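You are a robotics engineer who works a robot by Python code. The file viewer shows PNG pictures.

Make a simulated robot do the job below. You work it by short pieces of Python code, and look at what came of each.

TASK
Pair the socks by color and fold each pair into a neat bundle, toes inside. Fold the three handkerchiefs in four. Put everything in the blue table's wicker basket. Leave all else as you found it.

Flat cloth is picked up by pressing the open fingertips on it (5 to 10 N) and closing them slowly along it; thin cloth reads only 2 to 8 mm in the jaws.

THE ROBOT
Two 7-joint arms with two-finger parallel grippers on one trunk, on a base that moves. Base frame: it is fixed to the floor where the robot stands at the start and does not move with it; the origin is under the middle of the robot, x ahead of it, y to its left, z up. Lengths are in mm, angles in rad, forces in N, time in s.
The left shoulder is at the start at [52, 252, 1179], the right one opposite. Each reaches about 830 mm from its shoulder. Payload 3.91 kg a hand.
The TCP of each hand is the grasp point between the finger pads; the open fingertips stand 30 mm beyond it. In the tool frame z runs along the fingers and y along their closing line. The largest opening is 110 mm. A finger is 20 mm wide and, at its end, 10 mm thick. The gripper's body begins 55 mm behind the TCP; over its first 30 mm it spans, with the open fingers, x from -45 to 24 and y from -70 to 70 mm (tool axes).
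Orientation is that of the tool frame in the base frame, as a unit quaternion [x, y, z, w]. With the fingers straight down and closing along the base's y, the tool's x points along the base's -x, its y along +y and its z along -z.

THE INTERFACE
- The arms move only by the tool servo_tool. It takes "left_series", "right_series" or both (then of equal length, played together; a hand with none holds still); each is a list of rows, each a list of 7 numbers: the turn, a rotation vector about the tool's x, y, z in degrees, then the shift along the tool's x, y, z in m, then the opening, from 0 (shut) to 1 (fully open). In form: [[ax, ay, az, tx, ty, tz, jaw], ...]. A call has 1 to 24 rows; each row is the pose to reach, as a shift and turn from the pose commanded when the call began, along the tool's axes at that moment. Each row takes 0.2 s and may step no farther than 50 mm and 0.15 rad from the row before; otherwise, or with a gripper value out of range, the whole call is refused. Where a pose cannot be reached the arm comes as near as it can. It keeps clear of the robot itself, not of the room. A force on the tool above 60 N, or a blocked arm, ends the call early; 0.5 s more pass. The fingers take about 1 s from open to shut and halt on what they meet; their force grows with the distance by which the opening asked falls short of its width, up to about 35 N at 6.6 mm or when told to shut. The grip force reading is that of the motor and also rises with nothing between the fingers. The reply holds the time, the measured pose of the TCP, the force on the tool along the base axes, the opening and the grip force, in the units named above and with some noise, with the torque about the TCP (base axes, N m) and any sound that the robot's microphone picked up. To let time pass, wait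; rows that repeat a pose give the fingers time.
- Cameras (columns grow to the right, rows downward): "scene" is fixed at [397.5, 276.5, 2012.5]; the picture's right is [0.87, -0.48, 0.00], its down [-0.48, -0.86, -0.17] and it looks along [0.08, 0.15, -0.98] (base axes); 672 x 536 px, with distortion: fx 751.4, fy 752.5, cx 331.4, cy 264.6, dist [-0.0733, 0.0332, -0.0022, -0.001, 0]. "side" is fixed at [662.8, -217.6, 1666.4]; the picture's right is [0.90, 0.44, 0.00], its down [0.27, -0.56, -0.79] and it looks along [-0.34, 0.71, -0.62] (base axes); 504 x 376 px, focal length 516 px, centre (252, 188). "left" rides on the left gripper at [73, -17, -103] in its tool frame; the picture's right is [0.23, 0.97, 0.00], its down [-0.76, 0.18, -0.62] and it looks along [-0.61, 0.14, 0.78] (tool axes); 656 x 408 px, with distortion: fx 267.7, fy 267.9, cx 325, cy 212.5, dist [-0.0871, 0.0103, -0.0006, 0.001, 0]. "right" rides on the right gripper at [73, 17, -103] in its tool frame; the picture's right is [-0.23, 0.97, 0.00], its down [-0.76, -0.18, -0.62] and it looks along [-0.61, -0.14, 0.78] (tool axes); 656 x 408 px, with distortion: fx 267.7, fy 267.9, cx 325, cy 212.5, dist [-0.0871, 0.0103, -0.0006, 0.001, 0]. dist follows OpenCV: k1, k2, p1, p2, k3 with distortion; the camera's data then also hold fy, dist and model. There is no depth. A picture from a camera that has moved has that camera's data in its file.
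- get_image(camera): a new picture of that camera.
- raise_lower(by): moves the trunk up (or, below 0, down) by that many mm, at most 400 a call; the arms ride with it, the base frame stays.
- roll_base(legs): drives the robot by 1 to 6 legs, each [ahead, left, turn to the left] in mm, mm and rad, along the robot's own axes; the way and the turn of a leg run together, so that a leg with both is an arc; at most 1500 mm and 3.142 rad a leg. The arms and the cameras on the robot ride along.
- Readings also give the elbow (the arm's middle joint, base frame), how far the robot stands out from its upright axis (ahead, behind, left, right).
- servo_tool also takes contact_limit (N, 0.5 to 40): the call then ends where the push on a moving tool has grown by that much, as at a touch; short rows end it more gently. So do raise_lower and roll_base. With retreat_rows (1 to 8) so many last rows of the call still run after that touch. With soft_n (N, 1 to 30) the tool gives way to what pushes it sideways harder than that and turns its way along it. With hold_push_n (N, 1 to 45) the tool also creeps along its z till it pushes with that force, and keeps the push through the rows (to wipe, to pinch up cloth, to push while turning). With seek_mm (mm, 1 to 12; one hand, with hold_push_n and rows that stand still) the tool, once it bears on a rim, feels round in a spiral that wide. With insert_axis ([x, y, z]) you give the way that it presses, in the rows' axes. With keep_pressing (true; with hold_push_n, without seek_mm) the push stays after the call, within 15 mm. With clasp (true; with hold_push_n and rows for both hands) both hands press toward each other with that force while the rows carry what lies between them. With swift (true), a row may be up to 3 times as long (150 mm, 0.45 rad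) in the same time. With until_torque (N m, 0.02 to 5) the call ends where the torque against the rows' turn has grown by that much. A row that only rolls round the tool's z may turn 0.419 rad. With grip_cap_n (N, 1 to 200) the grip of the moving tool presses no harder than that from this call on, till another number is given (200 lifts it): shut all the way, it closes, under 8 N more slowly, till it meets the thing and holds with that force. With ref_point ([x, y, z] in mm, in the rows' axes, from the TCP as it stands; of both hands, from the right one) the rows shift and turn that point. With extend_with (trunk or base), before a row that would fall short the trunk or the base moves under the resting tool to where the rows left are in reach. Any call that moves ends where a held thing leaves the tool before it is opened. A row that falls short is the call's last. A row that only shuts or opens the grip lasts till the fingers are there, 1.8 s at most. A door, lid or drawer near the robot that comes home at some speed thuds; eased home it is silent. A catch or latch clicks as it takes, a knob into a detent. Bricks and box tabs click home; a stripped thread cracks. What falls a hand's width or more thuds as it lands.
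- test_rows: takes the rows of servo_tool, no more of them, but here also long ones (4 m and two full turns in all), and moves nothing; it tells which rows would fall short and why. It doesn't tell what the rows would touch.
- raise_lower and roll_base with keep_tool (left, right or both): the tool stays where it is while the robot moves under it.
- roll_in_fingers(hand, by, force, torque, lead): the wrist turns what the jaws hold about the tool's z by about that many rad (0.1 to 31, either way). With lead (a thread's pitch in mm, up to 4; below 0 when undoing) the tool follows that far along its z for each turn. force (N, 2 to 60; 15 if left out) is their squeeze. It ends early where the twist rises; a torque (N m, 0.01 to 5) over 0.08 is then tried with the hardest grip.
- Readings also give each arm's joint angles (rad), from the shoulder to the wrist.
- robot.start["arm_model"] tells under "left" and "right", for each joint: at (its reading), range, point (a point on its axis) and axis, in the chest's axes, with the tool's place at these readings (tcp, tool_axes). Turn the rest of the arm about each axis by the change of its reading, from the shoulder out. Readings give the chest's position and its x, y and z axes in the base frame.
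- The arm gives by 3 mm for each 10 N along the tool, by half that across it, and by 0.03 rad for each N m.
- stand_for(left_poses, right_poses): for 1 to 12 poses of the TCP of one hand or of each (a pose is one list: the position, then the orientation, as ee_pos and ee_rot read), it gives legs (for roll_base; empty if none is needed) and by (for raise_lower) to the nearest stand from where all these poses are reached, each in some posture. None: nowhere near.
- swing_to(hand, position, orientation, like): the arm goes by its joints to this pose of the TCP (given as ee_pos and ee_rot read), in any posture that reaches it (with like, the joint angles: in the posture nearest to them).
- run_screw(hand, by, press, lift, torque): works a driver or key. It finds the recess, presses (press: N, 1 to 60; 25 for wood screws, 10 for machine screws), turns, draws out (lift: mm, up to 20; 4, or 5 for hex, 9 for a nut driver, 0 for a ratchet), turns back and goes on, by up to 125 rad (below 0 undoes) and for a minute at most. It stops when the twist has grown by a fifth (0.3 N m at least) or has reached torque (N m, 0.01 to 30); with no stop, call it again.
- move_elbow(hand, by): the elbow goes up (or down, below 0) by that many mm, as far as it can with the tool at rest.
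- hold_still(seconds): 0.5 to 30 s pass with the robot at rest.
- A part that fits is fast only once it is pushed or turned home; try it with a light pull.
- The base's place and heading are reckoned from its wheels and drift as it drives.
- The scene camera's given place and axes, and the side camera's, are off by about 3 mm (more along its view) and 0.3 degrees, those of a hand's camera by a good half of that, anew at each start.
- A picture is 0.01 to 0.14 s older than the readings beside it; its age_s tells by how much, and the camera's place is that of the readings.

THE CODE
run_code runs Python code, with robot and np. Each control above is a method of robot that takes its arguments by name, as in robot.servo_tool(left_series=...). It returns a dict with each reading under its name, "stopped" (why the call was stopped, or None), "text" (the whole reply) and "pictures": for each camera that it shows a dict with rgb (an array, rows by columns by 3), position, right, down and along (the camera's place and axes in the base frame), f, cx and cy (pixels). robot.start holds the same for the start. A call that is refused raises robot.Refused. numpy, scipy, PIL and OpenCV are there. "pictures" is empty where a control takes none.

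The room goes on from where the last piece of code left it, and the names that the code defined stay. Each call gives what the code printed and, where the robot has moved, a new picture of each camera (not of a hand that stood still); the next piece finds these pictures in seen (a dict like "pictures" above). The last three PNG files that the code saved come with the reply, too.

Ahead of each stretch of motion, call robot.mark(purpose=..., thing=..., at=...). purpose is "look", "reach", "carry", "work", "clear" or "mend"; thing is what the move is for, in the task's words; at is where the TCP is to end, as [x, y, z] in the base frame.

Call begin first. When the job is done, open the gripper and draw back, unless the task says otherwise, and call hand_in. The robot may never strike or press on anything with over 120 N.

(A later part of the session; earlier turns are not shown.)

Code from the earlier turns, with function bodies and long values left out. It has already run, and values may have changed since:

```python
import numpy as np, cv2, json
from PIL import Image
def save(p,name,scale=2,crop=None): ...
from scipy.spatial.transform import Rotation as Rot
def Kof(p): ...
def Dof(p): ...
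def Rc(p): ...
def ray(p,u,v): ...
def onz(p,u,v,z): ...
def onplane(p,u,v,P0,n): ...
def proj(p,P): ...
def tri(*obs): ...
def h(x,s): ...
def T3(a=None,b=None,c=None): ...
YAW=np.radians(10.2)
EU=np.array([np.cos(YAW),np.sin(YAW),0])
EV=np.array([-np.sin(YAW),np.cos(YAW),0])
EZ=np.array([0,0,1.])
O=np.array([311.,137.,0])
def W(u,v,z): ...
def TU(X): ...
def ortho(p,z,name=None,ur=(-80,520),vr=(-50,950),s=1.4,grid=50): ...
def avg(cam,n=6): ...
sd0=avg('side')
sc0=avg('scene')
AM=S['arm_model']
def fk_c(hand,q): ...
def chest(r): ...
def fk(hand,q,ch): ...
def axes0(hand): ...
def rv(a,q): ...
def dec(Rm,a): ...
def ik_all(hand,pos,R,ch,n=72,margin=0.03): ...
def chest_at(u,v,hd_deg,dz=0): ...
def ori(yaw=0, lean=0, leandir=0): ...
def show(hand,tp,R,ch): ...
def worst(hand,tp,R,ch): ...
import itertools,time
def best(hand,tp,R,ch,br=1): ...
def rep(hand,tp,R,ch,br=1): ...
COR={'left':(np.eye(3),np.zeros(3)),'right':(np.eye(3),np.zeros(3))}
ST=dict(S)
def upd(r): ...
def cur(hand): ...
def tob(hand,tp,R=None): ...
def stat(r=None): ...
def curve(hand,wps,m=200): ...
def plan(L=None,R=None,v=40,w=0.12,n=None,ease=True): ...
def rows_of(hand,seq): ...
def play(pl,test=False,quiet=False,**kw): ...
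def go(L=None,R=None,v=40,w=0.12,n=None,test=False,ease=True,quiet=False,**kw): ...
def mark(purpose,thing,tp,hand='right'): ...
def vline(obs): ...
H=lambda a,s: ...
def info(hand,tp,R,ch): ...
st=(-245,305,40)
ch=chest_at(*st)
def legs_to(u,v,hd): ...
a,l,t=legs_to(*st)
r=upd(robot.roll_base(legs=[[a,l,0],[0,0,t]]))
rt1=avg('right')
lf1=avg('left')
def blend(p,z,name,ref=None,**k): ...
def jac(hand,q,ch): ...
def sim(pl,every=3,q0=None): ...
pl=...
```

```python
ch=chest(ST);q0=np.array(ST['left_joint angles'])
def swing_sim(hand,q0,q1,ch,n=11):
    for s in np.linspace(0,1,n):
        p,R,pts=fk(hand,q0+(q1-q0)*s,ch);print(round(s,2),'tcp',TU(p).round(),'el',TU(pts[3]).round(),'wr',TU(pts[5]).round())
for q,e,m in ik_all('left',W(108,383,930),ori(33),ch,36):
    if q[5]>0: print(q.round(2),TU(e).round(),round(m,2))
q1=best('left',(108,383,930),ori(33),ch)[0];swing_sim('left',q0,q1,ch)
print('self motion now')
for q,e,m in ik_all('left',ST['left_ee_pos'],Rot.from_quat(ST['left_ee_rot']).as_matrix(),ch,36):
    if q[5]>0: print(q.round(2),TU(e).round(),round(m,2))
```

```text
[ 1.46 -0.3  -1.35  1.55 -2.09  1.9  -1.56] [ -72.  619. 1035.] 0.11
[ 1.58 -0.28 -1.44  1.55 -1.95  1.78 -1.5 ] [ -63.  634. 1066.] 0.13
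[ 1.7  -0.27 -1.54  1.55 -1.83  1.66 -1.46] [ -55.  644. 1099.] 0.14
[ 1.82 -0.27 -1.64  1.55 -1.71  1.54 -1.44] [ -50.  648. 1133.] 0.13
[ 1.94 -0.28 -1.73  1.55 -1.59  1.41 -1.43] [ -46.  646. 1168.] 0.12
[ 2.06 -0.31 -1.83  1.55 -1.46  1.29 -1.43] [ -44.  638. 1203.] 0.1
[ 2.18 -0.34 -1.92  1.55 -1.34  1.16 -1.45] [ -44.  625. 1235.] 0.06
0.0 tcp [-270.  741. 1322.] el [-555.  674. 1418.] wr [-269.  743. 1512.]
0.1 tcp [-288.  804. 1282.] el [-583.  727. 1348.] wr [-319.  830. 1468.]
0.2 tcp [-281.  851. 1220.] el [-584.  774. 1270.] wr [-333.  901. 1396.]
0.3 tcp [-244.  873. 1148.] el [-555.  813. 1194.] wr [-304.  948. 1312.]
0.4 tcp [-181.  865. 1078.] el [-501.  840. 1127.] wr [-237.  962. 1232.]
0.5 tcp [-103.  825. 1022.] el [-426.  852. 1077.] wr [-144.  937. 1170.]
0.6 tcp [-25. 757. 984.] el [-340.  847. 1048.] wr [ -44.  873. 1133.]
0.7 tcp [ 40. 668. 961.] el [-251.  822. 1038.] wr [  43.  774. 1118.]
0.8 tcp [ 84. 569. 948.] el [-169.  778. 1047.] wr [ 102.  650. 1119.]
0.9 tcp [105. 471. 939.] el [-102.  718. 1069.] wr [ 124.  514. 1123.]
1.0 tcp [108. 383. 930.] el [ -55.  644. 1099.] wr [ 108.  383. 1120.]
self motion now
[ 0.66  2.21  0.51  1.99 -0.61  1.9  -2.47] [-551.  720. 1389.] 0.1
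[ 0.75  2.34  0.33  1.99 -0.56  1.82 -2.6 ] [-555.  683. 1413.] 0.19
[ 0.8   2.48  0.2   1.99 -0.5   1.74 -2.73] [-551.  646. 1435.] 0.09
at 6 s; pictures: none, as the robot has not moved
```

```python
def swing_ext(hand,q0,q1,ch):
    mx=-1e9;mn=1e9;dev=0;P=[]
    for s in np.linspace(0,1,13):
        p,R,pts=fk(hand,q0+(q1-q0)*s,ch);P.append(p)
        mx=max(mx,TU(p)[1]+70,TU(pts[3])[1]+63,TU(pts[5])[1]+55,TU(p-103*R[:,2]+73*R[:,0])[1]+35);mn=min(mn,p[2])
    P=np.array(P);d=P[-1]-P[0];d/=np.linalg.norm(d);X=P-P[0];dev=np.linalg.norm(X-np.outer(X@d,d),axis=1).max()
    return mx,mn,dev
res=[]
for u,v,z in itertools.product((-150,-100,-50),(430,500,570),(950,1030,1110)):
  for yw in (33,):
    for q,e,m in ik_all('left',W(u,v,z),ori(yw),ch,24,0.12):
        if q[5]>0 and q[1]<1.3: res.append((*np.round(swing_ext('left',q0,q,ch)),u,v,z,yw,round(m,2),q.round(2),TU(e).round()))
res.sort(key=lambda x:x[0])
for x in res[:25]: print(*x)
```

```text
929.0 1110.0 91.0 -100 570 1110 33 0.12 [ 2.84  0.53 -1.94  2.39 -0.93  1.16 -1.68] [-301.  779. 1405.]
929.0 1030.0 159.0 -50 570 1030 33 0.15 [ 1.78  0.44 -1.26  2.3  -1.53  1.86 -1.41] [-197.  827. 1133.]
931.0 1110.0 138.0 -100 430 1110 33 0.19 [ 2.07  0.   -1.18  2.33 -1.21  1.77 -0.87] [ -92.  730. 1228.]
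931.0 1110.0 158.0 -50 430 1110 33 0.17 [ 2.02 -0.02 -1.2   2.17 -1.3   1.84 -1.02] [ -85.  723. 1211.]
931.0 1030.0 161.0 -50 500 1030 33 0.22 [ 1.93  0.25 -1.4   2.3  -1.48  1.71 -1.2 ] [-142.  791. 1175.]
933.0 1030.0 165.0 -50 430 1030 33 0.28 [ 2.05  0.02 -1.48  2.24 -1.45  1.59 -1.04] [ -93.  735. 1212.]
933.0 1110.0 104.0 -50 570 1110 33 0.25 [ 2.72  0.45 -1.89  2.23 -0.98  1.23 -1.69] [-258.  780. 1388.]
934.0 1110.0 101.0 -100 570 1110 33 0.12 [ 2.57  0.59 -1.68  2.39 -1.05  1.37 -1.53] [-278.  818. 1345.]
934.0 1030.0 149.0 -50 430 1030 33 0.28 [ 2.28  0.03 -1.62  2.24 -1.34  1.35 -1.08] [-105.  727. 1282.]
934.0 1110.0 140.0 -50 430 1110 33 0.34 [ 2.24  0.04 -1.34  2.17 -1.21  1.61 -1.09] [-107.  732. 1277.]
934.0 1110.0 93.0 -50 500 1110 33 0.15 [ 2.82  0.24 -1.86  2.22 -0.87  1.1  -1.58] [-224.  723. 1423.]
935.0 1110.0 121.0 -100 430 1110 33 0.19 [ 2.29  0.08 -1.31  2.33 -1.14  1.55 -0.97] [-119.  738. 1295.]
935.0 1110.0 95.0 -100 430 1110 33 0.19 [ 2.75  0.13 -1.6   2.33 -0.9   1.12 -1.23] [-190.  701. 1416.]
935.0 1110.0 92.0 -100 500 1110 33 0.12 [ 2.67  0.36 -1.66  2.39 -0.97  1.23 -1.37] [-230.  766. 1388.]
935.0 950.0 160.0 -50 430 950 33 0.15 [ 2.71 -0.25 -2.09  2.24 -1.22  0.62 -1.15] [-107.  611. 1383.]
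935.0 950.0 156.0 -50 500 950 33 0.22 [ 2.2   0.19 -1.9   2.3  -1.57  1.21 -1.19] [-136.  776. 1249.]
935.0 950.0 143.0 -50 500 950 33 0.22 [ 2.41  0.1  -2.05  2.3  -1.48  0.96 -1.2 ] [-132.  742. 1313.]
935.0 1030.0 146.0 -50 500 1030 33 0.22 [ 2.17  0.26 -1.59  2.3  -1.39  1.47 -1.23] [-151.  790. 1247.]
935.0 1110.0 138.0 -50 500 1110 33 0.27 [ 2.12  0.24 -1.28  2.22 -1.24  1.73 -1.22] [-146.  787. 1241.]
935.0 950.0 180.0 -50 570 950 33 0.18 [ 1.58  0.46 -1.35  2.3  -1.8   1.82 -1.48] [-216.  820. 1070.]
935.0 950.0 168.0 -50 570 950 33 0.21 [ 1.84  0.48 -1.6   2.3  -1.71  1.58 -1.44] [-209.  835. 1141.]
935.0 950.0 154.0 -50 570 950 33 0.21 [ 2.09  0.45 -1.84  2.3  -1.62  1.34 -1.42] [-199.  830. 1213.]
935.0 1030.0 147.0 -50 570 1030 33 0.21 [ 2.03  0.48 -1.49  2.3  -1.45  1.61 -1.43] [-207.  835. 1204.]
936.0 1110.0 105.0 -100 430 1110 33 0.19 [ 2.52  0.12 -1.45  2.33 -1.04  1.33 -1.08] [-153.  728. 1359.]
936.0 1110.0 120.0 -100 500 1110 33 0.12 [ 2.18  0.31 -1.26  2.39 -1.15  1.67 -1.12] [-166.  799. 1259.]
at 6 s; pictures: none, as the robot has not moved
```

```python
import io,contextlib
def simq(hd,seq,q=None):
    ch=chest(ST);q=np.array(ST[hd+'_joint angles'] if q is None else q);rg=np.array(AM[hd]['range']);mid=rg.mean(1);hw=(rg[:,1]-rg[:,0])/2;Q=[];er=0
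    for tp,R,j in seq:
        pt,Rt=tob(hd,tp,R)
        for k in range(5):
            p,Rq,J=jac(hd,q,ch);e=np.r_[(pt-p)/300,Rot.from_matrix(Rt@Rq.T).as_rotvec()]
            Jp=J.T@np.linalg.inv(J@J.T+1e-4*np.eye(6));x=(q-mid)/hw
            q=np.clip(q+Jp@e+(np.eye(7)-Jp@J)@(-0.08*x**5),rg[:,0],rg[:,1])
        er=max(er,np.linalg.norm(fk(hd,q,ch)[0]-pt));Q.append(q)
    return np.array(Q),er
tg=[]
for u,v,z in itertools.product((-100,-50),(430,500),(1030,1110)):
    for q,e,m in ik_all('left',W(u,v,z),ori(33),ch,18,0.12):
        if q[5]>0 and q[1]<1.3: tg.append((u,v,z,q))
for tp in [(-230,660,1230),(-200,640,1200),(-170,630,1170),(-250,660,1270),(-200,600,1230),(-150,620,1150),(-200,690,1170)]:
    Q,er=simq('left',plan(L=[(tp,ori(38),80)])['left'])
    rs=sorted([(swing_ext('left',Q[-1],q,ch),u,v,z,q) for u,v,z,q in tg],key=lambda x:x[0][0])
    print(tp,round(er,1),Q[-1].round(2))
    for x in rs[:3]: print('    ',np.round(x[0]),x[1:4],x[4].round(2))
```

```text
(-230, 660, 1230) 0.0 [ 0.56  2.25  0.62  2.36 -0.55  1.54 -2.23]
     [ 924. 1030.  117.] (-50, 500, 1030) [ 1.85  0.23 -1.34  2.3  -1.51  1.79 -1.2 ]
     [ 925. 1110.   86.] (-100, 430, 1110) [ 2.   -0.03 -1.14  2.33 -1.23  1.85 -0.84]
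     [ 926. 1030.  109.] (-50, 430, 1030) [ 2.05  0.02 -1.48  2.24 -1.45  1.59 -1.04]
(-200, 640, 1200) 0.0 [ 0.39  2.32  0.74  2.42 -0.58  1.39 -2.12]
     [ 922. 1030.  114.] (-50, 500, 1030) [ 1.85  0.23 -1.34  2.3  -1.51  1.79 -1.2 ]
     [ 922. 1110.   69.] (-100, 430, 1110) [ 2.   -0.03 -1.14  2.33 -1.23  1.85 -0.84]
     [ 923. 1030.  101.] (-50, 430, 1030) [ 2.05  0.02 -1.48  2.24 -1.45  1.59 -1.04]
(-170, 630, 1170) 0.0 [ 0.21  2.39  0.83  2.43 -0.66  1.27 -2.03]
     [ 918. 1110.   49.] (-100, 430, 1110) [ 2.   -0.03 -1.14  2.33 -1.23  1.85 -0.84]
     [ 919. 1030.  114.] (-50, 500, 1030) [ 1.85  0.23 -1.34  2.3  -1.51  1.79 -1.2 ]
     [ 921. 1030.   92.] (-50, 430, 1030) [ 2.05  0.02 -1.48  2.24 -1.45  1.59 -1.04]
(-250, 660, 1270) 0.0 [ 0.68  2.26  0.59  2.27 -0.47  1.67 -2.29]
     [ 927. 1030.  136.] (-50, 500, 1030) [ 1.85  0.23 -1.34  2.3  -1.51  1.79 -1.2 ]
     [ 928. 1110.  111.] (-100, 430, 1110) [ 2.   -0.03 -1.14  2.33 -1.23  1.85 -0.84]
     [ 929. 1030.  131.] (-50, 430, 1030) [ 2.05  0.02 -1.48  2.24 -1.45  1.59 -1.04]
(-200, 600, 1230) 0.0 [ 0.42  2.39  0.87  2.37 -0.43  1.42 -2.08]
     [ 923. 1110.   97.] (-100, 430, 1110) [ 2.   -0.03 -1.14  2.33 -1.23  1.85 -0.84]
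     [ 923. 1030.  148.] (-50, 500, 1030) [ 1.85  0.23 -1.34  2.3  -1.51  1.79 -1.2 ]
     [ 925. 1030.  131.] (-50, 430, 1030) [ 2.05  0.02 -1.48  2.24 -1.45  1.59 -1.04]
(-150, 620, 1150) 0.0 [ 0.09  2.44  0.89  2.44 -0.72  1.2  -1.94]
     [ 917. 1030.  116.] (-50, 500, 1030) [ 1.85  0.23 -1.34  2.3  -1.51  1.79 -1.2 ]
     [ 917. 1110.   40.] (-100, 430, 1110) [ 2.   -0.03 -1.14  2.33 -1.23  1.85 -0.84]
     [ 919. 1030.   87.] (-50, 430, 1030) [ 2.05  0.02 -1.48  2.24 -1.45  1.59 -1.04]
(-200, 690, 1170) 0.0 [ 0.36  2.23  0.58  2.41 -0.76  1.38 -2.2 ]
     [ 920. 1030.   88.] (-50, 500, 1030) [ 1.85  0.23 -1.34  2.3  -1.51  1.79 -1.2 ]
     [ 920. 1110.   56.] (-100, 430, 1110) [ 2.   -0.03 -1.14  2.33 -1.23  1.85 -0.84]
     [ 921. 1030.   80.] (-50, 430, 1030) [ 2.05  0.02 -1.48  2.24 -1.45  1.59 -1.04]
at 6 s; pictures: none, as the robot has not moved
```

```python
rng=np.random.default_rng(0)
starts={'now':q0}
for tp in [(-230,660,1230),(-170,630,1170),(-200,690,1170)]:
    starts[tp]=simq('left',plan(L=[(tp,ori(38),80)])['left'])[0][-1]
res=[]
t0=time.time()
cands=[]
for u,v,z in itertools.product((-150,-80,0),(400,480,560),(950,1020,1100)):
  for ln,ld in ((30,20),(50,10),(70,0),(50,-25)):
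    for q,e,m in ik_all('left',W(u,v,z),ori(33 if ld>0 else 10,ln,ld),ch,18,0.1):
        if q[5]>0 and q[1]<1.3 and q[0]<1.3: cands.append((u,v,z,ln,ld,q,e))
print(len(cands))
for k,qs in starts.items():
    rs=sorted([(swing_ext('left',qs,c[5],ch),c) for c in cands],key=lambda x:x[0][0]+max(0,x[0][2]-170))
    print(k,qs.round(2))
    for x,c in rs[:6]: print('    ',np.round(x),c[:5],c[5].round(2),TU(c[6]).round())
print(time.time()-t0)
```

```text
3
now [ 0.76  2.37  0.3   1.99 -0.55  1.8  -2.63]
     [946. 924. 246.] (0, 400, 950, 50, 10) [ 0.56 -0.06 -1.4   2.38  2.62  1.84 -2.12] [-284.  542.  854.]
     [948. 904. 248.] (0, 400, 950, 50, 10) [ 0.26 -0.13 -1.27  2.38  2.47  1.65 -2.4 ] [-343.  463.  855.]
     [951. 882. 251.] (0, 400, 950, 50, 10) [-0.04 -0.24 -1.17  2.38  2.37  1.43 -2.64] [-389.  382.  886.]
(-230, 660, 1230) [ 0.56  2.25  0.62  2.36 -0.55  1.54 -2.23]
     [879. 915. 232.] (0, 400, 950, 50, 10) [ 0.26 -0.13 -1.27  2.38  2.47  1.65 -2.4 ] [-343.  463.  855.]
     [882. 935. 230.] (0, 400, 950, 50, 10) [ 0.56 -0.06 -1.4   2.38  2.62  1.84 -2.12] [-284.  542.  854.]
     [878. 897. 236.] (0, 400, 950, 50, 10) [-0.04 -0.24 -1.17  2.38  2.37  1.43 -2.64] [-389.  382.  886.]
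(-170, 630, 1170) [ 0.21  2.39  0.83  2.43 -0.66  1.27 -2.03]
     [880. 931. 214.] (0, 400, 950, 50, 10) [ 0.56 -0.06 -1.4   2.38  2.62  1.84 -2.12] [-284.  542.  854.]
     [879. 910. 219.] (0, 400, 950, 50, 10) [ 0.26 -0.13 -1.27  2.38  2.47  1.65 -2.4 ] [-343.  463.  855.]
     [882. 892. 228.] (0, 400, 950, 50, 10) [-0.04 -0.24 -1.17  2.38  2.37  1.43 -2.64] [-389.  382.  886.]
(-200, 690, 1170) [ 0.36  2.23  0.58  2.41 -0.76  1.38 -2.2 ]
     [878. 935. 173.] (0, 400, 950, 50, 10) [ 0.56 -0.06 -1.4   2.38  2.62  1.84 -2.12] [-284.  542.  854.]
     [879. 916. 177.] (0, 400, 950, 50, 10) [ 0.26 -0.13 -1.27  2.38  2.47  1.65 -2.4 ] [-343.  463.  855.]
     [880. 898. 186.] (0, 400, 950, 50, 10) [-0.04 -0.24 -1.17  2.38  2.37  1.43 -2.64] [-389.  382.  886.]
0.13357901573181152
at 6 s; pictures: none, as the robot has not moved
```

```python
cands=[]
for u,v,z in itertools.product((-160,-80,0),(400,480,560,640),(880,950,1020,1100)):
  for ln,ld in ((15,20),(30,20),(50,10),(70,0),(50,-25),(70,30)):
    for q,e,m in ik_all('left',W(u,v,z),ori(33 if ld>0 else 10,ln,ld),ch,18,0.08):
        if q[1]<1.3 and q[0]<1.4 and (z>900 or u<-100): cands.append((u,v,z,ln,ld,q,e))
print(len(cands))
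for k,qs in starts.items():
    rs=sorted([(swing_ext('left',qs,c[5],ch),c) for c in cands],key=lambda x:x[0][0]+max(0,x[0][2]-170)+max(0,x[1][2]-40-x[0][1]))
    print(k,qs.round(2))
    for x,c in rs[:8]: print('    ',np.round(x),c[:5],c[5].round(2),TU(c[6]).round())
```

```text
120
now [ 0.76  2.37  0.3   1.99 -0.55  1.8  -2.63]
     [ 903. 1076.  167.] (0, 640, 1100, 50, -25) [ 1.13  0.54 -0.4   2.41 -1.89  1.62 -2.37] [-297.  802.  982.]
     [ 917. 1088.  162.] (0, 640, 1100, 50, -25) [ 1.34  0.81 -0.69  2.41 -1.8   1.3  -2.28] [-345.  851. 1056.]
     [ 912. 1003.  177.] (0, 640, 1020, 50, -25) [ 0.85  0.55 -0.41  2.42 -2.05  1.5  -2.56] [-348.  764.  932.]
     [ 914. 1012.  177.] (0, 640, 1020, 50, -25) [ 1.06  0.82 -0.7   2.42 -1.99  1.2  -2.41] [-379.  825. 1005.]
     [916. 995. 182.] (0, 640, 1020, 50, -25) [ 0.75  0.25 -0.22  2.42 -2.16  1.79 -2.73] [-303.  689.  886.]
     [926. 940. 185.] (0, 640, 950, 50, -25) [ 0.65  0.55 -0.43  2.36 -2.17  1.36 -2.73] [-390.  730.  905.]
     [943. 880. 128.] (-160, 480, 880, 70, 30) [-0.43  0.44 -1.03  2.42  1.58  0.89 -1.89] [-606.  493.  954.]
     [944. 875. 133.] (-160, 480, 880, 70, 30) [-0.69  0.24 -0.79  2.42  1.46  0.56 -1.87] [-616.  408. 1006.]
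(-230, 660, 1230) [ 0.56  2.25  0.62  2.36 -0.55  1.54 -2.23]
     [877. 920. 164.] (0, 400, 950, 70, 0) [-0.17 -0.05 -1.03  2.42 -0.52 -0.85  0.12] [-461.  403.  891.]
     [877. 986. 143.] (-80, 400, 1020, 70, 30) [-0.08 -0.05 -1.57  2.43  1.63  1.38 -2.51] [-448.  408.  885.]
     [877. 925. 155.] (0, 480, 950, 70, 30) [-0.12 -0.12 -1.04  2.34 -1.13 -0.98  0.56] [-435.  396.  886.]
     [878. 929. 153.] (-80, 400, 950, 70, 30) [-0.17  0.07 -1.4   2.32  1.63  1.19 -2.26] [-493.  426.  893.]
     [878. 880. 123.] (-160, 480, 880, 70, 30) [ 0.28  0.57 -1.69  2.42  1.75  1.56 -1.83] [-491.  637.  886.]
     [878. 880. 120.] (-160, 480, 880, 70, 30) [-0.1   0.56 -1.34  2.42  1.66  1.23 -1.87] [-562.  572.  913.]
     [879. 950. 128.] (-160, 400, 950, 70, 30) [ 0.23  0.24 -1.9   2.41  1.58  1.77 -2.13] [-443.  541.  855.]
     [879. 995. 144.] (-80, 400, 1020, 70, 30) [ 0.23 -0.07 -1.7   2.43  1.72  1.72 -2.47] [-371.  463.  854.]
(-170, 630, 1170) [ 0.21  2.39  0.83  2.43 -0.66  1.27 -2.03]
     [878. 880. 121.] (-160, 480, 880, 70, 30) [ 0.63  0.48 -2.02  2.42  1.86  1.89 -1.75] [-401.  679.  877.]
     [ 878. 1004.  163.] (0, 640, 1020, 50, -25) [ 0.75  0.25 -0.22  2.42 -2.16  1.79 -2.73] [-303.  689.  886.]
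     [878. 950. 168.] (0, 480, 950, 70, 30) [ 0.76  0.14 -1.57  2.34  2.27  1.83 -2.05] [-280.  631.  868.]
     [878. 949. 162.] (0, 640, 950, 50, -25) [ 0.65  0.55 -0.43  2.36 -2.17  1.36 -2.73] [-390.  730.  905.]
     [879. 987. 157.] (0, 400, 1020, 70, 30) [ 0.42 -0.21 -1.53  2.27  1.96  1.74 -2.43] [-291.  472.  860.]
     [879. 947. 141.] (-80, 400, 950, 70, 30) [ 0.44  0.06 -1.78  2.32  1.86  1.84 -2.15] [-348.  542.  845.]
     [880. 950. 167.] (0, 480, 950, 70, 30) [ 0.45  0.11 -1.37  2.34  2.14  1.57 -2.25] [-347.  563.  846.]
     [880. 880. 116.] (-160, 480, 880, 70, 30) [ 0.28  0.57 -1.69  2.42  1.75  1.56 -1.83] [-491.  637.  886.]
(-200, 690, 1170) [ 0.36  2.23  0.58  2.41 -0.76  1.38 -2.2 ]
     [877. 880.  97.] (-160, 480, 880, 70, 30) [ 0.63  0.48 -2.02  2.42  1.86  1.89 -1.75] [-401.  679.  877.]
     [878. 950. 103.] (-80, 400, 950, 70, 30) [ 0.44  0.06 -1.78  2.32  1.86  1.84 -2.15] [-348.  542.  845.]
     [878. 950.  81.] (-160, 400, 950, 70, 30) [ 0.23  0.24 -1.9   2.41  1.58  1.77 -2.13] [-443.  541.  855.]
     [878. 949. 135.] (0, 400, 950, 70, 30) [ 0.61 -0.06 -1.65  2.18  2.1   1.84 -2.11] [-276.  546.  857.]
     [879. 941. 169.] (0, 480, 950, 70, 30) [ 0.45  0.11 -1.37  2.34 -1.01 -1.57  0.89] [-347.  563.  846.]
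     [879. 950. 122.] (0, 480, 950, 70, 30) [ 0.45  0.11 -1.37  2.34  2.14  1.57 -2.25] [-347.  563.  846.]
     [879. 935. 135.] (0, 400, 950, 70, 30) [ 0.31 -0.07 -1.48  2.18  1.94  1.55 -2.24] [-347.  486.  850.]
     [879. 874. 166.] (-160, 480, 880, 70, 30) [ 0.28  0.57 -1.69  2.42 -1.39 -1.56  1.31] [-491.  637.  886.]
at 6 s; pictures: none, as the robot has not moved
```

```python
pl=plan(L=[((-235,715,1245),ori(38),80),((-200,690,1170),ori(37),52)],R=[((150,370,1120),ori(-25),85),((275,289,905),ori(-90,8,-90),52)],v=42)
play(pl,test=True)
mark('reach','green sock',(275,289,905))
r=play(pl)
q0=np.array(ST['left_joint angles']);ch=chest(ST)
cands=[]
for u,v,z in itertools.product((-80,-20,40),(400,460,520),(930,980,1030)):
  for ln,ld in ((30,20),(45,20),(60,20),(70,30),(50,-10)):
    for q,e,m in ik_all('left',W(u,v,z),ori(33 if ld>0 else 10,ln,ld),ch,24,0.1):
        if q[1]<1.3 and q[0]<1.4 and q[5]<0: cands.append((u,v,z,ln,ld,q,e))
rs=sorted([(swing_ext('left',q0,c[5],ch),c) for c in cands],key=lambda x:x[0][0]+max(0,x[0][2]-170)+max(0,x[1][2]-35-x[0][1])+0.2*x[1][3])
for x,c in rs[:12]: print('    ',np.round(x),c[:5],c[5].round(2),TU(c[6]).round())
```

```text
20 rows: every row is in reach
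t 10.7 stopped None
  left [-199.6  689.9 1169.9] F [0.2, 0.3, -0.2] w 52.3 g 0.1 el [-500.  724. 1422.] q [ 0.45  2.35  0.45  2.41 -0.7   1.3  -2.32]
  right [275.9 288.2 905. ] F [-0.4, -0.1, 0.3] w 53.5 g 0.2 el [ 264.   18. 1176.] q [ 2.    1.19 -1.91  2.12 -1.7   1.45  0.06]
  # left joints allow a turn about the tool's z of: [0.873, -5.411]
  # right joints allow a turn about the tool's z of: [2.967, -2.967]
     [878. 918. 142.] (40, 520, 930, 60, 20) [ 0.06 -0.18 -0.82  2.35 -0.59 -1.16  0.36] [-376.  425.  866.]
     [878. 895. 157.] (40, 460, 930, 60, 20) [-0.05 -0.24 -0.97  2.28 -0.8  -1.09  0.43] [-389.  383.  885.]
     [879. 929. 166.] (40, 520, 930, 60, 20) [ 0.44  0.1  -1.05  2.35 -0.54 -1.44  0.8 ] [-344.  567.  846.]
     [879. 923. 155.] (40, 520, 930, 60, 20) [ 0.24 -0.03 -0.92  2.35 -0.58 -1.3   0.58] [-365.  496.  848.]
     [878. 945. 171.] (40, 460, 980, 60, 20) [ 0.24 -0.2  -1.11  2.36 -0.78 -1.46  0.54] [-331.  447.  860.]
     [878. 904. 171.] (40, 460, 930, 60, 20) [ 0.14 -0.12 -1.06  2.28 -0.78 -1.27  0.62] [-370.  447.  858.]
     [878. 955. 124.] (40, 520, 980, 70, 30) [ 0.03 -0.24 -0.93  2.35 -0.93 -1.07  0.36] [-370.  402.  875.]
     [878. 914. 129.] (40, 520, 930, 70, 30) [-0.04 -0.19 -0.86  2.26 -0.95 -0.9   0.47] [-398.  400.  878.]
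     [879. 895. 152.] (-20, 460, 930, 70, 30) [-0.1  -0.01 -1.13  2.31 -1.24 -1.05  0.74] [-455.  426.  879.]
     [879. 965. 141.] (40, 520, 980, 70, 30) [ 0.23 -0.11 -1.02  2.35 -0.91 -1.27  0.53] [-352.  470.  852.]
     [879. 917. 145.] (40, 520, 930, 70, 30) [ 0.14 -0.05 -0.96  2.26 -0.95 -1.1   0.64] [-386.  467.  854.]
     [879. 949. 159.] (-20, 460, 980, 70, 30) [ 0.2  -0.   -1.33  2.41 -1.16 -1.44  0.69] [-386.  483.  851.]
at 11 s; pictures: scene, right, left, side
```

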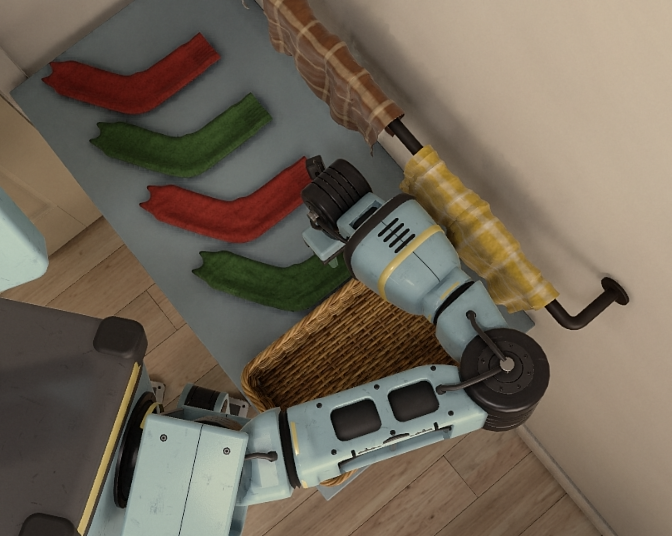

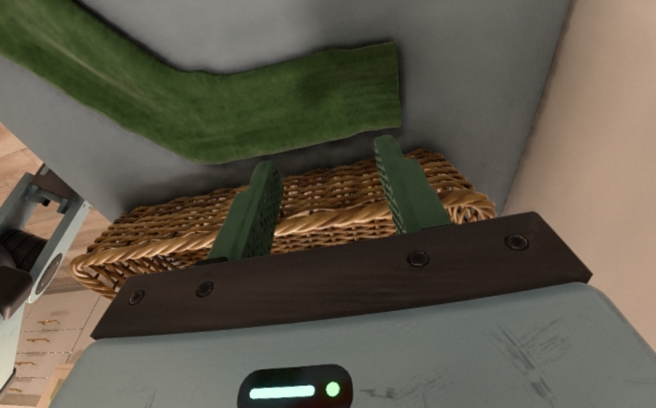

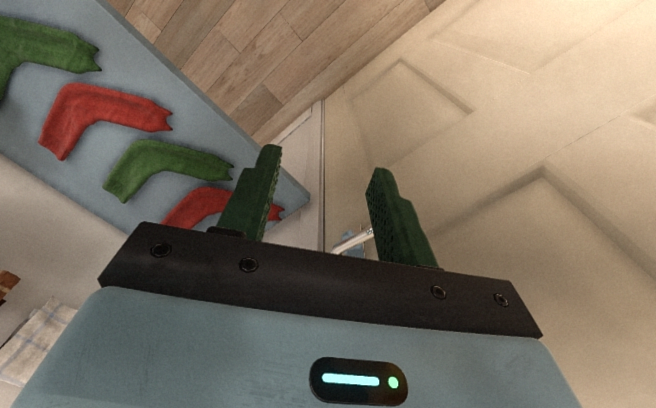

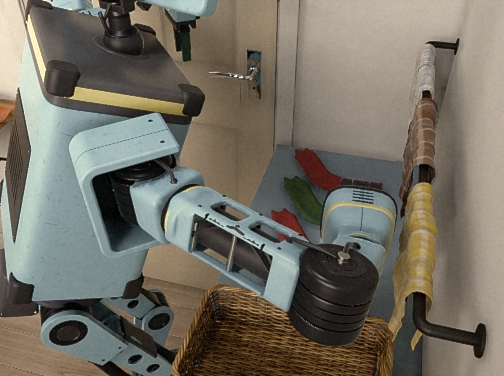

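```python
c=[c for c in cands if c[:5]==(40,520,930,60,20) and abs(c[5][0]-.44)<.02][0]
swing_sim('left',q0,c[5],ch)
p,R=tob('left',c[:3],ori(33,60,20))
mark('reach','green sock',(108,383,900),'left')
try:
    r=upd(robot.swing_to(hand='left',position=p.tolist(),orientation=Rot.from_matrix(R).as_quat().tolist(),like=c[5].tolist()));stat(r)
    pl=plan(L=[((108,383,895),ori(33),52)],w=0.11);play(pl,test=True);sim(pl,2)
except robot.Refused as e: print('refused',e)
```

```text
0.0 tcp [-200.  690. 1170.] el [-499.  724. 1422.] wr [-199.  690. 1360.]
0.1 tcp [-159.  693. 1153.] el [-527.  767. 1362.] wr [-221.  744. 1325.]
0.2 tcp [-120.  702. 1147.] el [-545.  797. 1292.] wr [-237.  784. 1272.]
0.3 tcp [ -86.  721. 1141.] el [-552.  813. 1215.] wr [-243.  804. 1207.]
0.4 tcp [ -59.  743. 1126.] el [-548.  815. 1136.] wr [-239.  803. 1139.]
0.5 tcp [ -37.  761. 1096.] el [-533.  802. 1060.] wr [-225.  779. 1076.]
0.6 tcp [ -17.  762. 1052.] el [-508.  775.  990.] wr [-203.  736. 1024.]
0.7 tcp [   3.  738. 1001.] el [-474.  735.  931.] wr [-177.  676.  991.]
0.8 tcp [ 21. 685. 957.] el [-434.  685.  886.] wr [-150.  607.  980.]
0.9 tcp [ 35. 609. 931.] el [-390.  628.  858.] wr [-128.  534.  992.]
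1.0 tcp [ 40. 520. 930.] el [-344.  566.  847.] wr [-114.  464. 1025.]
refused it found no way there; nothing moved
at 11 s; pictures: scene, side
```

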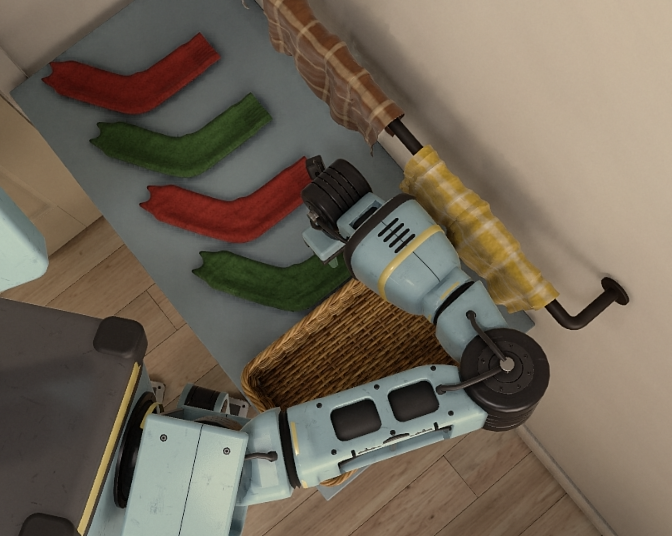

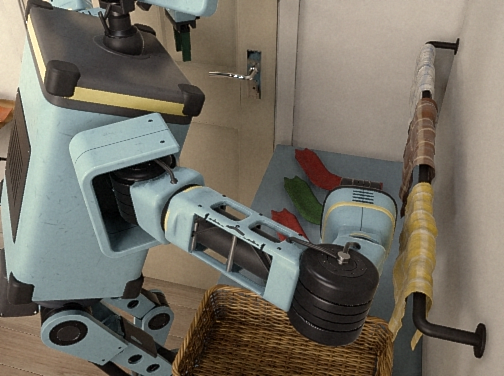

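```python
cands=[]
for u,v,z in itertools.product((20,70,120),(560,620,680),(920,970,1020)):
  for ln,ld in ((30,20),(45,20),(60,20),(70,30),(50,-10),(65,-10),(45,-30)):
    for q,e,m in ik_all('left',W(u,v,z),ori(33 if ld>0 else 15,ln,ld),ch,24,0.1):
        if q[1]<1.3 and q[0]<1.4:
            pts=fk_c('left',q)[2]
            if pts[3][1]>290 and pts[5][0]>270: cands.append((u,v,z,ln,ld,q,e,pts[5].round(),pts[3].round()))
rs=sorted([(swing_ext('left',q0,c[5],ch),c) for c in cands],key=lambda x:x[0][0]+max(0,x[0][2]-170)+max(0,x[1][2]-35-x[0][1])+0.1*x[1][3])
for x,c in rs[:16]: print('    ',np.round(x),c[:5],c[5].round(2),TU(c[6]).round(),c[7],c[8])
```

```text
[879. 920. 133.] (20, 680, 920, 50, -10) [ 0.54  0.4  -0.33  2.29 -2.43  1.37 -2.88] [-382.  679.  876.] [340. 227. -17.] [ 203.  371. -253.]
     [880. 900. 167.] (20, 560, 920, 45, -30) [ 0.56  0.21 -0.52  2.34 -2.45  1.61 -2.67] [-335.  634.  859.] [308. 149. -16.] [ 216.  307. -265.]
     [880. 907. 153.] (20, 620, 920, 50, -10) [ 0.48  0.3  -0.45  2.38 -2.62  1.42 -2.81] [-373.  642.  861.] [304. 180. -31.] [ 193.  337. -273.]
     [880. 915. 147.] (20, 620, 920, 45, -30) [ 0.61  0.32 -0.4   2.26 -2.28  1.57 -2.74] [-346.  674.  873.] [344. 195.  -2.] [ 227.  344. -246.]
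     [878. 920. 124.] (20, 680, 920, 70, 30) [ 0.28  0.24 -0.56  2.35 -0.41 -1.02  0.57] [-412.  583.  851.] [ 286.  145. -100.] [ 134.  317. -307.]
     [879. 911. 150.] (20, 620, 920, 65, -10) [ 0.45  0.56 -0.58  2.37 -2.62  0.88 -2.67] [-435.  693.  890.] [304. 201. -76.] [ 168.  415. -251.]
     [879. 966. 113.] (20, 680, 970, 65, -10) [ 0.49  0.45 -0.27  2.36 -2.33  1.12 -2.89] [-405.  684.  880.] [321. 247. -16.] [ 187.  389. -255.]
     [880. 910. 156.] (20, 620, 920, 50, -10) [ 0.61  0.5  -0.62  2.38 -2.59  1.29 -2.59] [-385.  709.  891.] [304. 180. -31.] [ 213.  396. -232.]
     [881. 940. 160.] (20, 560, 970, 45, -30) [ 0.69  0.19 -0.52  2.4  -2.39  1.74 -2.54] [-297.  655.  872.] [289. 149.  30.] [ 251.  299. -237.]
     [881. 907. 164.] (20, 560, 920, 45, -30) [ 0.7   0.4  -0.68  2.34 -2.38  1.45 -2.49] [-344.  702.  887.] [308. 149. -16.] [ 239.  365. -226.]
     [881. 964. 129.] (20, 680, 970, 50, -10) [ 0.66  0.4  -0.32  2.35 -2.38  1.51 -2.78] [-354.  703.  887.] [321. 227.  30.] [ 233.  372. -228.]
     [881. 920. 137.] (20, 680, 920, 50, -10) [ 0.64  0.61 -0.51  2.29 -2.4   1.2  -2.69] [-401.  739.  913.] [340. 226. -17.] [ 210.  429. -210.]
     [880. 920. 128.] (20, 680, 920, 65, -10) [ 0.48  0.65 -0.47  2.27 -2.38  0.81 -2.8 ] [-444.  722.  910.] [340. 247. -62.] [ 170.  444. -229.]
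     [882. 960. 141.] (20, 620, 970, 45, -30) [ 0.74  0.31 -0.39  2.31 -2.21  1.68 -2.61] [-315.  696.  887.] [325. 195.  45.] [ 256.  342. -218.]
     [881. 942. 169.] (70, 620, 970, 50, -10) [ 0.72  0.19 -0.5   2.29 -2.62  1.57 -2.73] [-292.  660.  875.] [321. 148.  30.] [ 256.  299. -232.]
     [ 881. 1004.  130.] (20, 680, 1020, 50, -10) [ 0.75  0.16 -0.18  2.39 -2.41  1.81 -2.85] [-284.  670.  881.] [302. 227.  76.] [ 265.  301. -221.]
at 11 s; pictures: none, as the robot has not moved
```

```python
def segd(a,b,c,d):
    A=a+np.outer(np.linspace(0,1,15),b-a);C=c+np.outer(np.linspace(0,1,8),d-c);return np.linalg.norm(A[:,None]-C[None],axis=2).min()
HND=[(W(-195,855,1022),W(-80,855,1022)),(W(-80,855,1022),W(-80,913,1022))]
def hclear(q,ch):
    p,R,pts=fk('left',q,ch);return min(segd(a,b,*H_) for H_ in HND for a,b in((pts[1],pts[3]),(pts[3],pts[5]),(pts[5],p),(p-103*R[:,2],p-103*R[:,2]+73*R[:,0])))
c=[c for c in cands if c[:5]==(20,680,920,70,30) and abs(c[5][0]-.28)<.02 and c[5][5]<0][0]
swing_sim('left',q0,c[5],ch);hc=[round(hclear(q0+(c[5]-q0)*s,ch)) for s in np.linspace(0,1,11)];print(hc)
p,R=tob('left',c[:3],ori(33,70,30))
if min(hc)>85:
  mark('reach','green sock',(108,383,900),'left')
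  try:
    r=upd(robot.swing_to(hand='left',position=p.tolist(),orientation=Rot.from_matrix(R).as_quat().tolist(),like=c[5].tolist()));stat(r)
    pl=plan(L=[((100,540,915),ori(33,35,30)),((108,383,895),ori(33),52)],w=0.11);play(pl,test=True);sim(pl,2)
  except robot.Refused as e: print('refused',e)
```

```text
0.0 tcp [-200.  690. 1170.] el [-499.  724. 1422.] wr [-199.  690. 1360.]
0.1 tcp [-163.  687. 1157.] el [-523.  765. 1367.] wr [-218.  737. 1332.]
0.2 tcp [-127.  690. 1156.] el [-540.  795. 1302.] wr [-232.  774. 1290.]
0.3 tcp [ -96.  704. 1159.] el [-549.  812. 1232.] wr [-241.  799. 1238.]
0.4 tcp [ -72.  729. 1157.] el [-551.  816. 1158.] wr [-243.  808. 1180.]
0.5 tcp [ -54.  757. 1141.] el [-545.  805. 1086.] wr [-238.  802. 1122.]
0.6 tcp [ -41.  781. 1109.] el [-531.  780. 1018.] wr [-226.  780. 1069.]
0.7 tcp [ -28.  791. 1063.] el [-510.  744.  958.] wr [-208.  744. 1025.]
0.8 tcp [ -14.  778. 1009.] el [-482.  697.  909.] wr [-186.  698.  995.]
0.9 tcp [  3. 741. 958.] el [-449.  642.  873.] wr [-160.  646.  981.]
1.0 tcp [ 20. 680. 920.] el [-412.  583.  851.] wr [-134.  591.  985.]
[222, 216, 213, 202, 166, 120, 92, 28, 88, 154, 223]
at 11 s; pictures: none, as the robot has not moved
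```

```python
cands=[]
for u,v,z in itertools.product((-20,20,60,100),(520,570,620,680),(900,950,1000,1060)):
  for yw in (0,33):
   for ln,ld in ((30,20),(50,20),(70,30),(50,-10),(65,-10),(45,-30),(30,-30)):
    for q,e,m in ik_all('left',W(u,v,z),ori(yw,ln,ld),ch,24,0.08):
        if q[1]<1.3 and q[0]<1.4:
            pts=fk_c('left',q)[2]
            if pts[3][1]>290 and pts[5][0]>270: cands.append((u,v,z,yw,ln,ld,q,e,pts[5].round(),pts[3].round()))
rs=[(swing_ext('left',q0,c[6],ch),c) for c in cands]
rs=[(x,c,min(hclear(q0+(c[6]-q0)*s,ch) for s in np.linspace(.4,1,13))) for x,c in rs if x[0]<890 and x[2]<185 and x[1]>c[2]-40]
rs.sort(key=lambda x:-x[2])
for br in(1,-1):
  for x,c,hc in [a for a in rs if a[1][6][5]*br>0][:8]: print('    ',round(hc),np.round(x),c[:6],c[6].round(2),TU(c[7]).round(),c[8],c[9])
```

```text
102 [ 889. 1054.  101.] (-20, 680, 1060, 0, 45, -30) [ 0.96  0.51 -0.23  2.34 -1.83  1.76 -2.74] [-319.  778.  948.] [297. 267. 131.] [ 279.  407. -144.]
     102 [ 889. 1054.  101.] (-20, 680, 1060, 33, 45, -30) [ 0.96  0.51 -0.23  2.34 -1.83  1.76 -2.16] [-319.  778.  948.] [297. 267. 131.] [ 279.  407. -144.]
     95 [ 888. 1035.  126.] (20, 620, 1060, 0, 45, -30) [ 1.01  0.28 -0.38  2.35 -2.04  1.85 -2.64] [-252.  739.  933.] [290. 195. 128.] [ 308.  334. -147.]
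     95 [ 888. 1035.  126.] (20, 620, 1060, 33, 45, -30) [ 1.01  0.28 -0.38  2.35 -2.04  1.85 -2.06] [-252.  739.  933.] [290. 195. 128.] [ 308.  334. -147.]
     92 [890. 991. 129.] (-20, 620, 1000, 0, 30, -30) [ 1.02  0.47 -0.57  2.4  -2.03  1.87 -2.55] [-295.  772.  947.] [286. 184.  94.] [ 292.  387. -139.]
     92 [890. 991. 129.] (-20, 620, 1000, 33, 30, -30) [ 1.02  0.47 -0.57  2.4  -2.03  1.87 -1.97] [-295.  772.  947.] [286. 184.  94.] [ 292.  387. -139.]
     90 [886. 978. 145.] (20, 570, 1000, 0, 45, -30) [ 0.92  0.39 -0.64  2.41 -2.21  1.61 -2.57] [-293.  740.  920.] [284. 157.  60.] [ 286.  362. -171.]
     90 [886. 978. 145.] (20, 570, 1000, 33, 45, -30) [ 0.92  0.39 -0.64  2.41 -2.21  1.61 -1.99] [-293.  740.  920.] [284. 157.  60.] [ 286.  362. -171.]
     64 [ 885. 1000.  179.] (100, 520, 1000, 0, 65, -10) [ 0.94  0.3  -1.01  2.33  0.23 -1.23  0.67] [-267.  714.  910.] [272.  72.  -3.] [ 292.  325. -179.]
     63 [ 887. 1000.  154.] (60, 620, 1000, 0, 65, -10) [ 0.93  0.65 -0.83  2.39  0.53 -1.01  0.6 ] [-355.  784.  950.] [302. 175.   9.] [ 256.  434. -151.]
     62 [ 889. 1000.  154.] (60, 620, 1000, 33, 65, -10) [ 0.93  0.65 -0.83  2.39  0.53 -1.01  1.18] [-355.  784.  950.] [302. 175.   9.] [ 256.  434. -151.]
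     60 [ 888. 1000.  179.] (100, 520, 1000, 33, 65, -10) [ 0.94  0.3  -1.01  2.33  0.23 -1.23  1.25] [-267.  714.  910.] [272.  72.  -3.] [ 292.  325. -179.]
     58 [ 885. 1000.  157.] (60, 680, 1000, 0, 70, 30) [ 0.89  0.47 -0.95  2.38 -0.25 -1.47  0.39] [-318.  744.  917.] [284. 120. -15.] [ 271.  380. -180.]
     57 [890. 950. 141.] (60, 570, 950, 0, 65, -10) [ 1.03  0.65 -1.2   2.36  0.19 -0.93  0.91] [-340.  792.  960.] [292. 136. -49.] [ 267.  432. -135.]
     57 [ 885. 1000.  153.] (60, 680, 1000, 0, 70, 30) [ 0.7   0.31 -0.76  2.38 -0.3  -1.4   0.15] [-323.  681.  878.] [284. 120. -15.] [ 245.  335. -233.]
     55 [890. 950. 117.] (20, 620, 950, 33, 65, -10) [ 0.98  0.88 -1.12  2.42  0.28 -0.77  1.45] [-408.  815.  994.] [293. 200. -49.] [ 220.  492. -118.]
at 11 s; pictures: none, as the robot has not moved
```

```python
c=[a[1] for a in rs if a[1][:6]==(-20,680,1060,33,45,-30)][0];print(c[6])
keep=dict(ST);p,R=tob('left',c[:3],ori(33,45,-30))
ST['left_ee_pos']=p.tolist();ST['left_ee_rot']=Rot.from_matrix(R).as_quat().tolist();ST['left_joint angles']=c[6].tolist()
way=[((70,560,980),ori(33,42,-30)),((108,440,920),ori(33,20,-30)),((108,383,895),ori(33),52)]
pl=plan(L=way,w=0.11);sim(pl,1);Q,er=simq('left',pl['left']);hc=[round(hclear(q,ch)) for q in Q];print(hc)
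ST.update(keep)
if min(hc)>85:
  mark('reach','green sock',(108,383,895),'left')
  try:
    r=upd(robot.swing_to(hand='left',position=p.tolist(),orientation=Rot.from_matrix(R).as_quat().tolist(),like=c[6].tolist()));stat(r)
    pl=plan(L=way,w=0.11);play(pl,test=True)
  except robot.Refused as e: print('refused',e)
```

```text
[ 0.96441185  0.50591409 -0.22650341  2.33705191 -1.8310269   1.76442946
 -2.16083305]
left 0 [  -5.  666. 1049.] err 0.0 el [-325.  790.  960.] wr [-121.  733. 1184.] [ 1.    0.56 -0.36  2.33 -1.86  1.65 -2.12]
left 1 [  19.  639. 1029.] err 0.0 el [-311.  791.  964.] wr [ -95.  705. 1166.] [ 1.05  0.55 -0.54  2.31 -1.96  1.56 -2.06]
left 2 [  41.  610. 1010.] err 0.0 el [-293.  788.  966.] wr [ -71.  675. 1149.] [ 1.1   0.51 -0.7   2.28 -2.06  1.5  -2.  ]
left 3 [ 60. 580. 992.] err 0.0 el [-272.  782.  967.] wr [ -51.  644. 1132.] [ 1.14  0.46 -0.84  2.25 -2.15  1.45 -1.93]
left 4 [ 75. 548. 973.] err 0.0 el [-244.  774.  972.] wr [ -30.  609. 1119.] [ 1.2   0.39 -0.98  2.2  -2.22  1.44 -1.84]
left 5 [ 90. 510. 954.] err 0.0 el [-201.  760.  986.] wr [   0.  563. 1113.] [ 1.29  0.28 -1.14  2.11 -2.25  1.49 -1.73]
left 6 [103. 473. 935.] err 0.0 el [-159.  740. 1004.] wr [  28.  516. 1105.] [ 1.38  0.16 -1.28  1.99 -2.24  1.52 -1.63]
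left 7 [108. 442. 921.] err 0.0 el [-125.  718. 1025.] wr [  50.  475. 1099.] [ 1.46  0.05 -1.39  1.88 -2.18  1.54 -1.55]
left 8 [108. 419. 910.] err 0.0 el [ -99.  697. 1047.] wr [  68.  442. 1095.] [ 1.54 -0.05 -1.47  1.78 -2.09  1.56 -1.49]
left 9 [108. 400. 902.] err 0.0 el [ -77.  673. 1067.] wr [  86.  412. 1090.] [ 1.6  -0.15 -1.55  1.67 -1.99  1.57 -1.47]
left 10 [108. 388. 897.] err 0.0 el [ -63.  654. 1083.] wr [ 101.  392. 1087.] [ 1.66 -0.23 -1.6   1.57 -1.89  1.57 -1.46]
left 11 [108. 383. 895.] err 0.0 el [ -56.  644. 1095.] wr [ 108.  383. 1085.] [ 1.7  -0.26 -1.64  1.52 -1.83  1.56 -1.46]
[105, 105, 108, 114, 114, 112, 125, 143, 163, 188, 210, 222]
t 14.4 stopped None
  left [ -19.6  680.  1060.4] F [0.2, 0.4, -0.7] w 52.3 g 0.1 el [-389.  847. 1050.] q [ 1.21  0.92 -0.63  2.34 -1.67  1.29 -2.08]
  right [275.7 288.3 905.3] F [-0.4, -0.3, 0.4] w 53.5 g 0.1 el [ 264.   18. 1176.] q [ 2.    1.19 -1.91  2.12 -1.7   1.45  0.06]
12 rows: every row is in reach
at 14 s; pictures: scene, left, side
```

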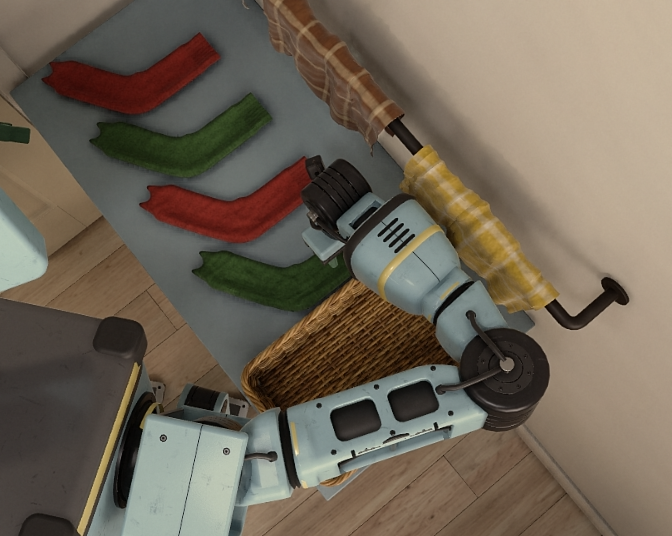

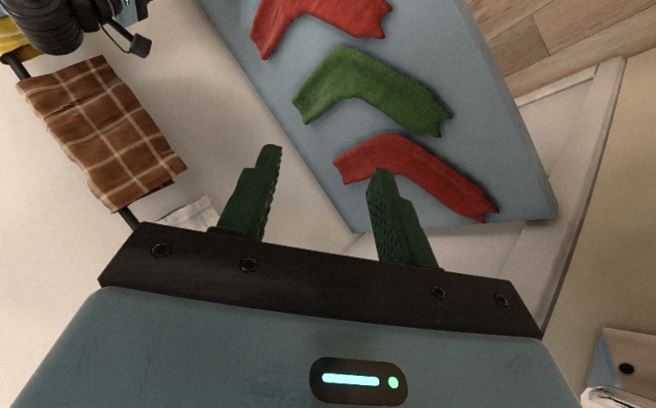

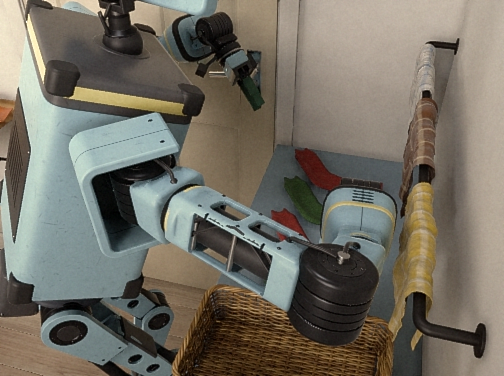

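```python
lf2=avg('left');print(ST['stands out'])
for way in ([((70,560,980),ori(33,42,-30)),((108,440,920),ori(33,20,-30)),((108,383,895),ori(33),52)],
            [((70,520,1020),ori(33,45,-30)),((108,420,940),ori(33,20,-30)),((108,383,895),ori(33),52)]):
    pl=plan(L=way,w=0.11);sim(pl,1);Q,er=simq('left',pl['left']);print([round(hclear(q,ch)) for q in Q])
def orthow(p,u,name=None,vr=(-20,930),zr=(960,1230),s=1.5,grid=50):
    zs=np.arange(zr[1],zr[0],-1/s);vs=np.arange(vr[1],vr[0],-1/s);VV,ZZ=np.meshgrid(vs,zs)
    X=O+u*EU+VV[...,None]*EV+ZZ[...,None]*EZ;uv=proj(p,X.reshape(-1,3)).reshape(*VV.shape,2).astype('f4')
    im=cv2.remap(p['rgb'],uv[...,0],uv[...,1],cv2.INTER_CUBIC);ov=im.copy()
    for z in range(int(np.ceil(zr[0]/grid))*grid,zr[1],grid):
        r=int((zr[1]-z)*s);cv2.line(ov,(0,r),(im.shape[1],r),(255,255,255),1);[cv2.putText(x,str(z),(2,r-2),0,.45,(0,255,255),1) for x in(im,ov)]
    for v in range(int(np.ceil(vr[0]/grid))*grid,vr[1],grid):
        c_=int((vr[1]-v)*s);cv2.line(ov,(c_,0),(c_,im.shape[0]),(255,255,255),1);[cv2.putText(x,str(v),(c_+2,12),0,.45,(0,255,255),1) for x in(im,ov)]
    im=cv2.addWeighted(im,.75,ov,.25,0)
    if name: Image.fromarray(im).save(name)
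    return im
Image.fromarray(np.vstack([orthow(p,358) for p in(lf2,rt1,lf1)])).save('a.png')
```

```text
[480.0, 280.0, 580.0, 620.0]
left 0 [  -5.  666. 1049.] err 0.0 el [-371.  846. 1045.] wr [-120.  733. 1185.] [ 1.24  0.87 -0.71  2.33 -1.74  1.28 -2.03]
left 1 [  20.  639. 1030.] err 0.0 el [-337.  840. 1033.] wr [ -94.  705. 1167.] [ 1.27  0.77 -0.83  2.31 -1.87  1.28 -1.96]
left 2 [  41.  610. 1010.] err 0.0 el [-306.  831. 1024.] wr [ -71.  675. 1149.] [ 1.3   0.67 -0.94  2.28 -1.98  1.27 -1.89]
left 3 [ 60. 580. 992.] err 0.0 el [-277.  819. 1016.] wr [ -51.  644. 1132.] [ 1.32  0.58 -1.04  2.25 -2.09  1.27 -1.82]
left 4 [ 75. 548. 973.] err 0.0 el [-243.  805. 1014.] wr [ -30.  609. 1119.] [ 1.35  0.47 -1.15  2.2  -2.17  1.3  -1.74]
left 5 [ 90. 510. 954.] err 0.0 el [-196.  783. 1021.] wr [   0.  563. 1112.] [ 1.42  0.33 -1.27  2.11 -2.2   1.37 -1.64]
left 6 [103. 473. 935.] err 0.0 el [-152.  756. 1034.] wr [  28.  516. 1105.] [ 1.49  0.18 -1.38  1.99 -2.18  1.42 -1.56]
left 7 [108. 442. 921.] err 0.0 el [-119.  729. 1050.] wr [  50.  475. 1099.] [ 1.55  0.06 -1.46  1.88 -2.12  1.46 -1.5 ]
left 8 [108. 419. 910.] err 0.0 el [ -94.  704. 1067.] wr [  68.  442. 1095.] [ 1.61 -0.05 -1.53  1.78 -2.04  1.49 -1.46]
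left 9 [108. 400. 902.] err 0.0 el [ -73.  677. 1082.] wr [  86.  412. 1090.] [ 1.66 -0.15 -1.59  1.67 -1.94  1.51 -1.44]
left 10 [108. 388. 897.] err 0.0 el [ -60.  655. 1095.] wr [ 101.  392. 1087.] [ 1.7  -0.23 -1.63  1.57 -1.85  1.53 -1.45]
left 11 [108. 383. 895.] err 0.0 el [ -54.  645. 1104.] wr [ 108.  383. 1085.] [ 1.73 -0.27 -1.66  1.52 -1.79  1.53 -1.45]
[121, 102, 88, 80, 73, 75, 103, 131, 158, 187, 212, 225]
left 0 [  -6.  659. 1059.] err 0.0 el [-366.  847. 1047.] wr [-122.  726. 1193.] [ 1.26  0.86 -0.71  2.35 -1.73  1.3  -2.  ]
left 1 [  16.  622. 1053.] err 0.0 el [-325.  842. 1041.] wr [-100.  689. 1187.] [ 1.32  0.74 -0.82  2.35 -1.86  1.31 -1.88]
left 2 [  36.  587. 1044.] err 0.0 el [-287.  833. 1036.] wr [ -80.  654. 1178.] [ 1.37  0.63 -0.93  2.34 -1.97  1.31 -1.77]
left 3 [  54.  554. 1033.] err 0.0 el [-255.  821. 1032.] wr [ -62.  621. 1168.] [ 1.4   0.53 -1.03  2.32 -2.08  1.31 -1.69]
left 4 [  69.  523. 1021.] err 0.0 el [-228.  807. 1029.] wr [ -48.  591. 1156.] [ 1.42  0.45 -1.12  2.29 -2.17  1.3  -1.62]
left 5 [  82.  494. 1006.] err 0.0 el [-188.  790. 1041.] wr [ -23.  554. 1153.] [ 1.49  0.33 -1.23  2.21 -2.18  1.37 -1.54]
left 6 [ 94. 466. 984.] err 0.0 el [-152.  768. 1054.] wr [   5.  517. 1143.] [ 1.55  0.21 -1.33  2.11 -2.16  1.41 -1.48]
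left 7 [104. 440. 961.] err 0.0 el [-122.  744. 1067.] wr [  30.  483. 1131.] [ 1.6   0.1  -1.42  1.99 -2.12  1.42 -1.44]
left 8 [108. 421. 941.] err 0.0 el [ -99.  721. 1080.] wr [  51.  454. 1119.] [ 1.65  0.   -1.5   1.88 -2.06  1.44 -1.41]
left 9 [108. 406. 925.] err 0.0 el [ -81.  698. 1092.] wr [  68.  429. 1109.] [ 1.69 -0.08 -1.57  1.78 -1.97  1.45 -1.4 ]
left 10 [108. 393. 910.] err 0.0 el [ -66.  674. 1102.] wr [  86.  406. 1099.] [ 1.72 -0.17 -1.62  1.66 -1.88  1.48 -1.41]
left 11 [108. 386. 900.] err 0.0 el [ -57.  655. 1108.] wr [ 101.  390. 1090.] [ 1.74 -0.24 -1.66  1.57 -1.81  1.49 -1.43]
left 12 [108. 383. 895.] err 0.0 el [ -52.  645. 1113.] wr [ 108.  383. 1085.] [ 1.76 -0.27 -1.69  1.52 -1.76  1.5  -1.45]
[124, 105, 85, 70, 60, 70, 94, 120, 145, 170, 196, 217, 228]
at 14 s; pictures: a.png
```

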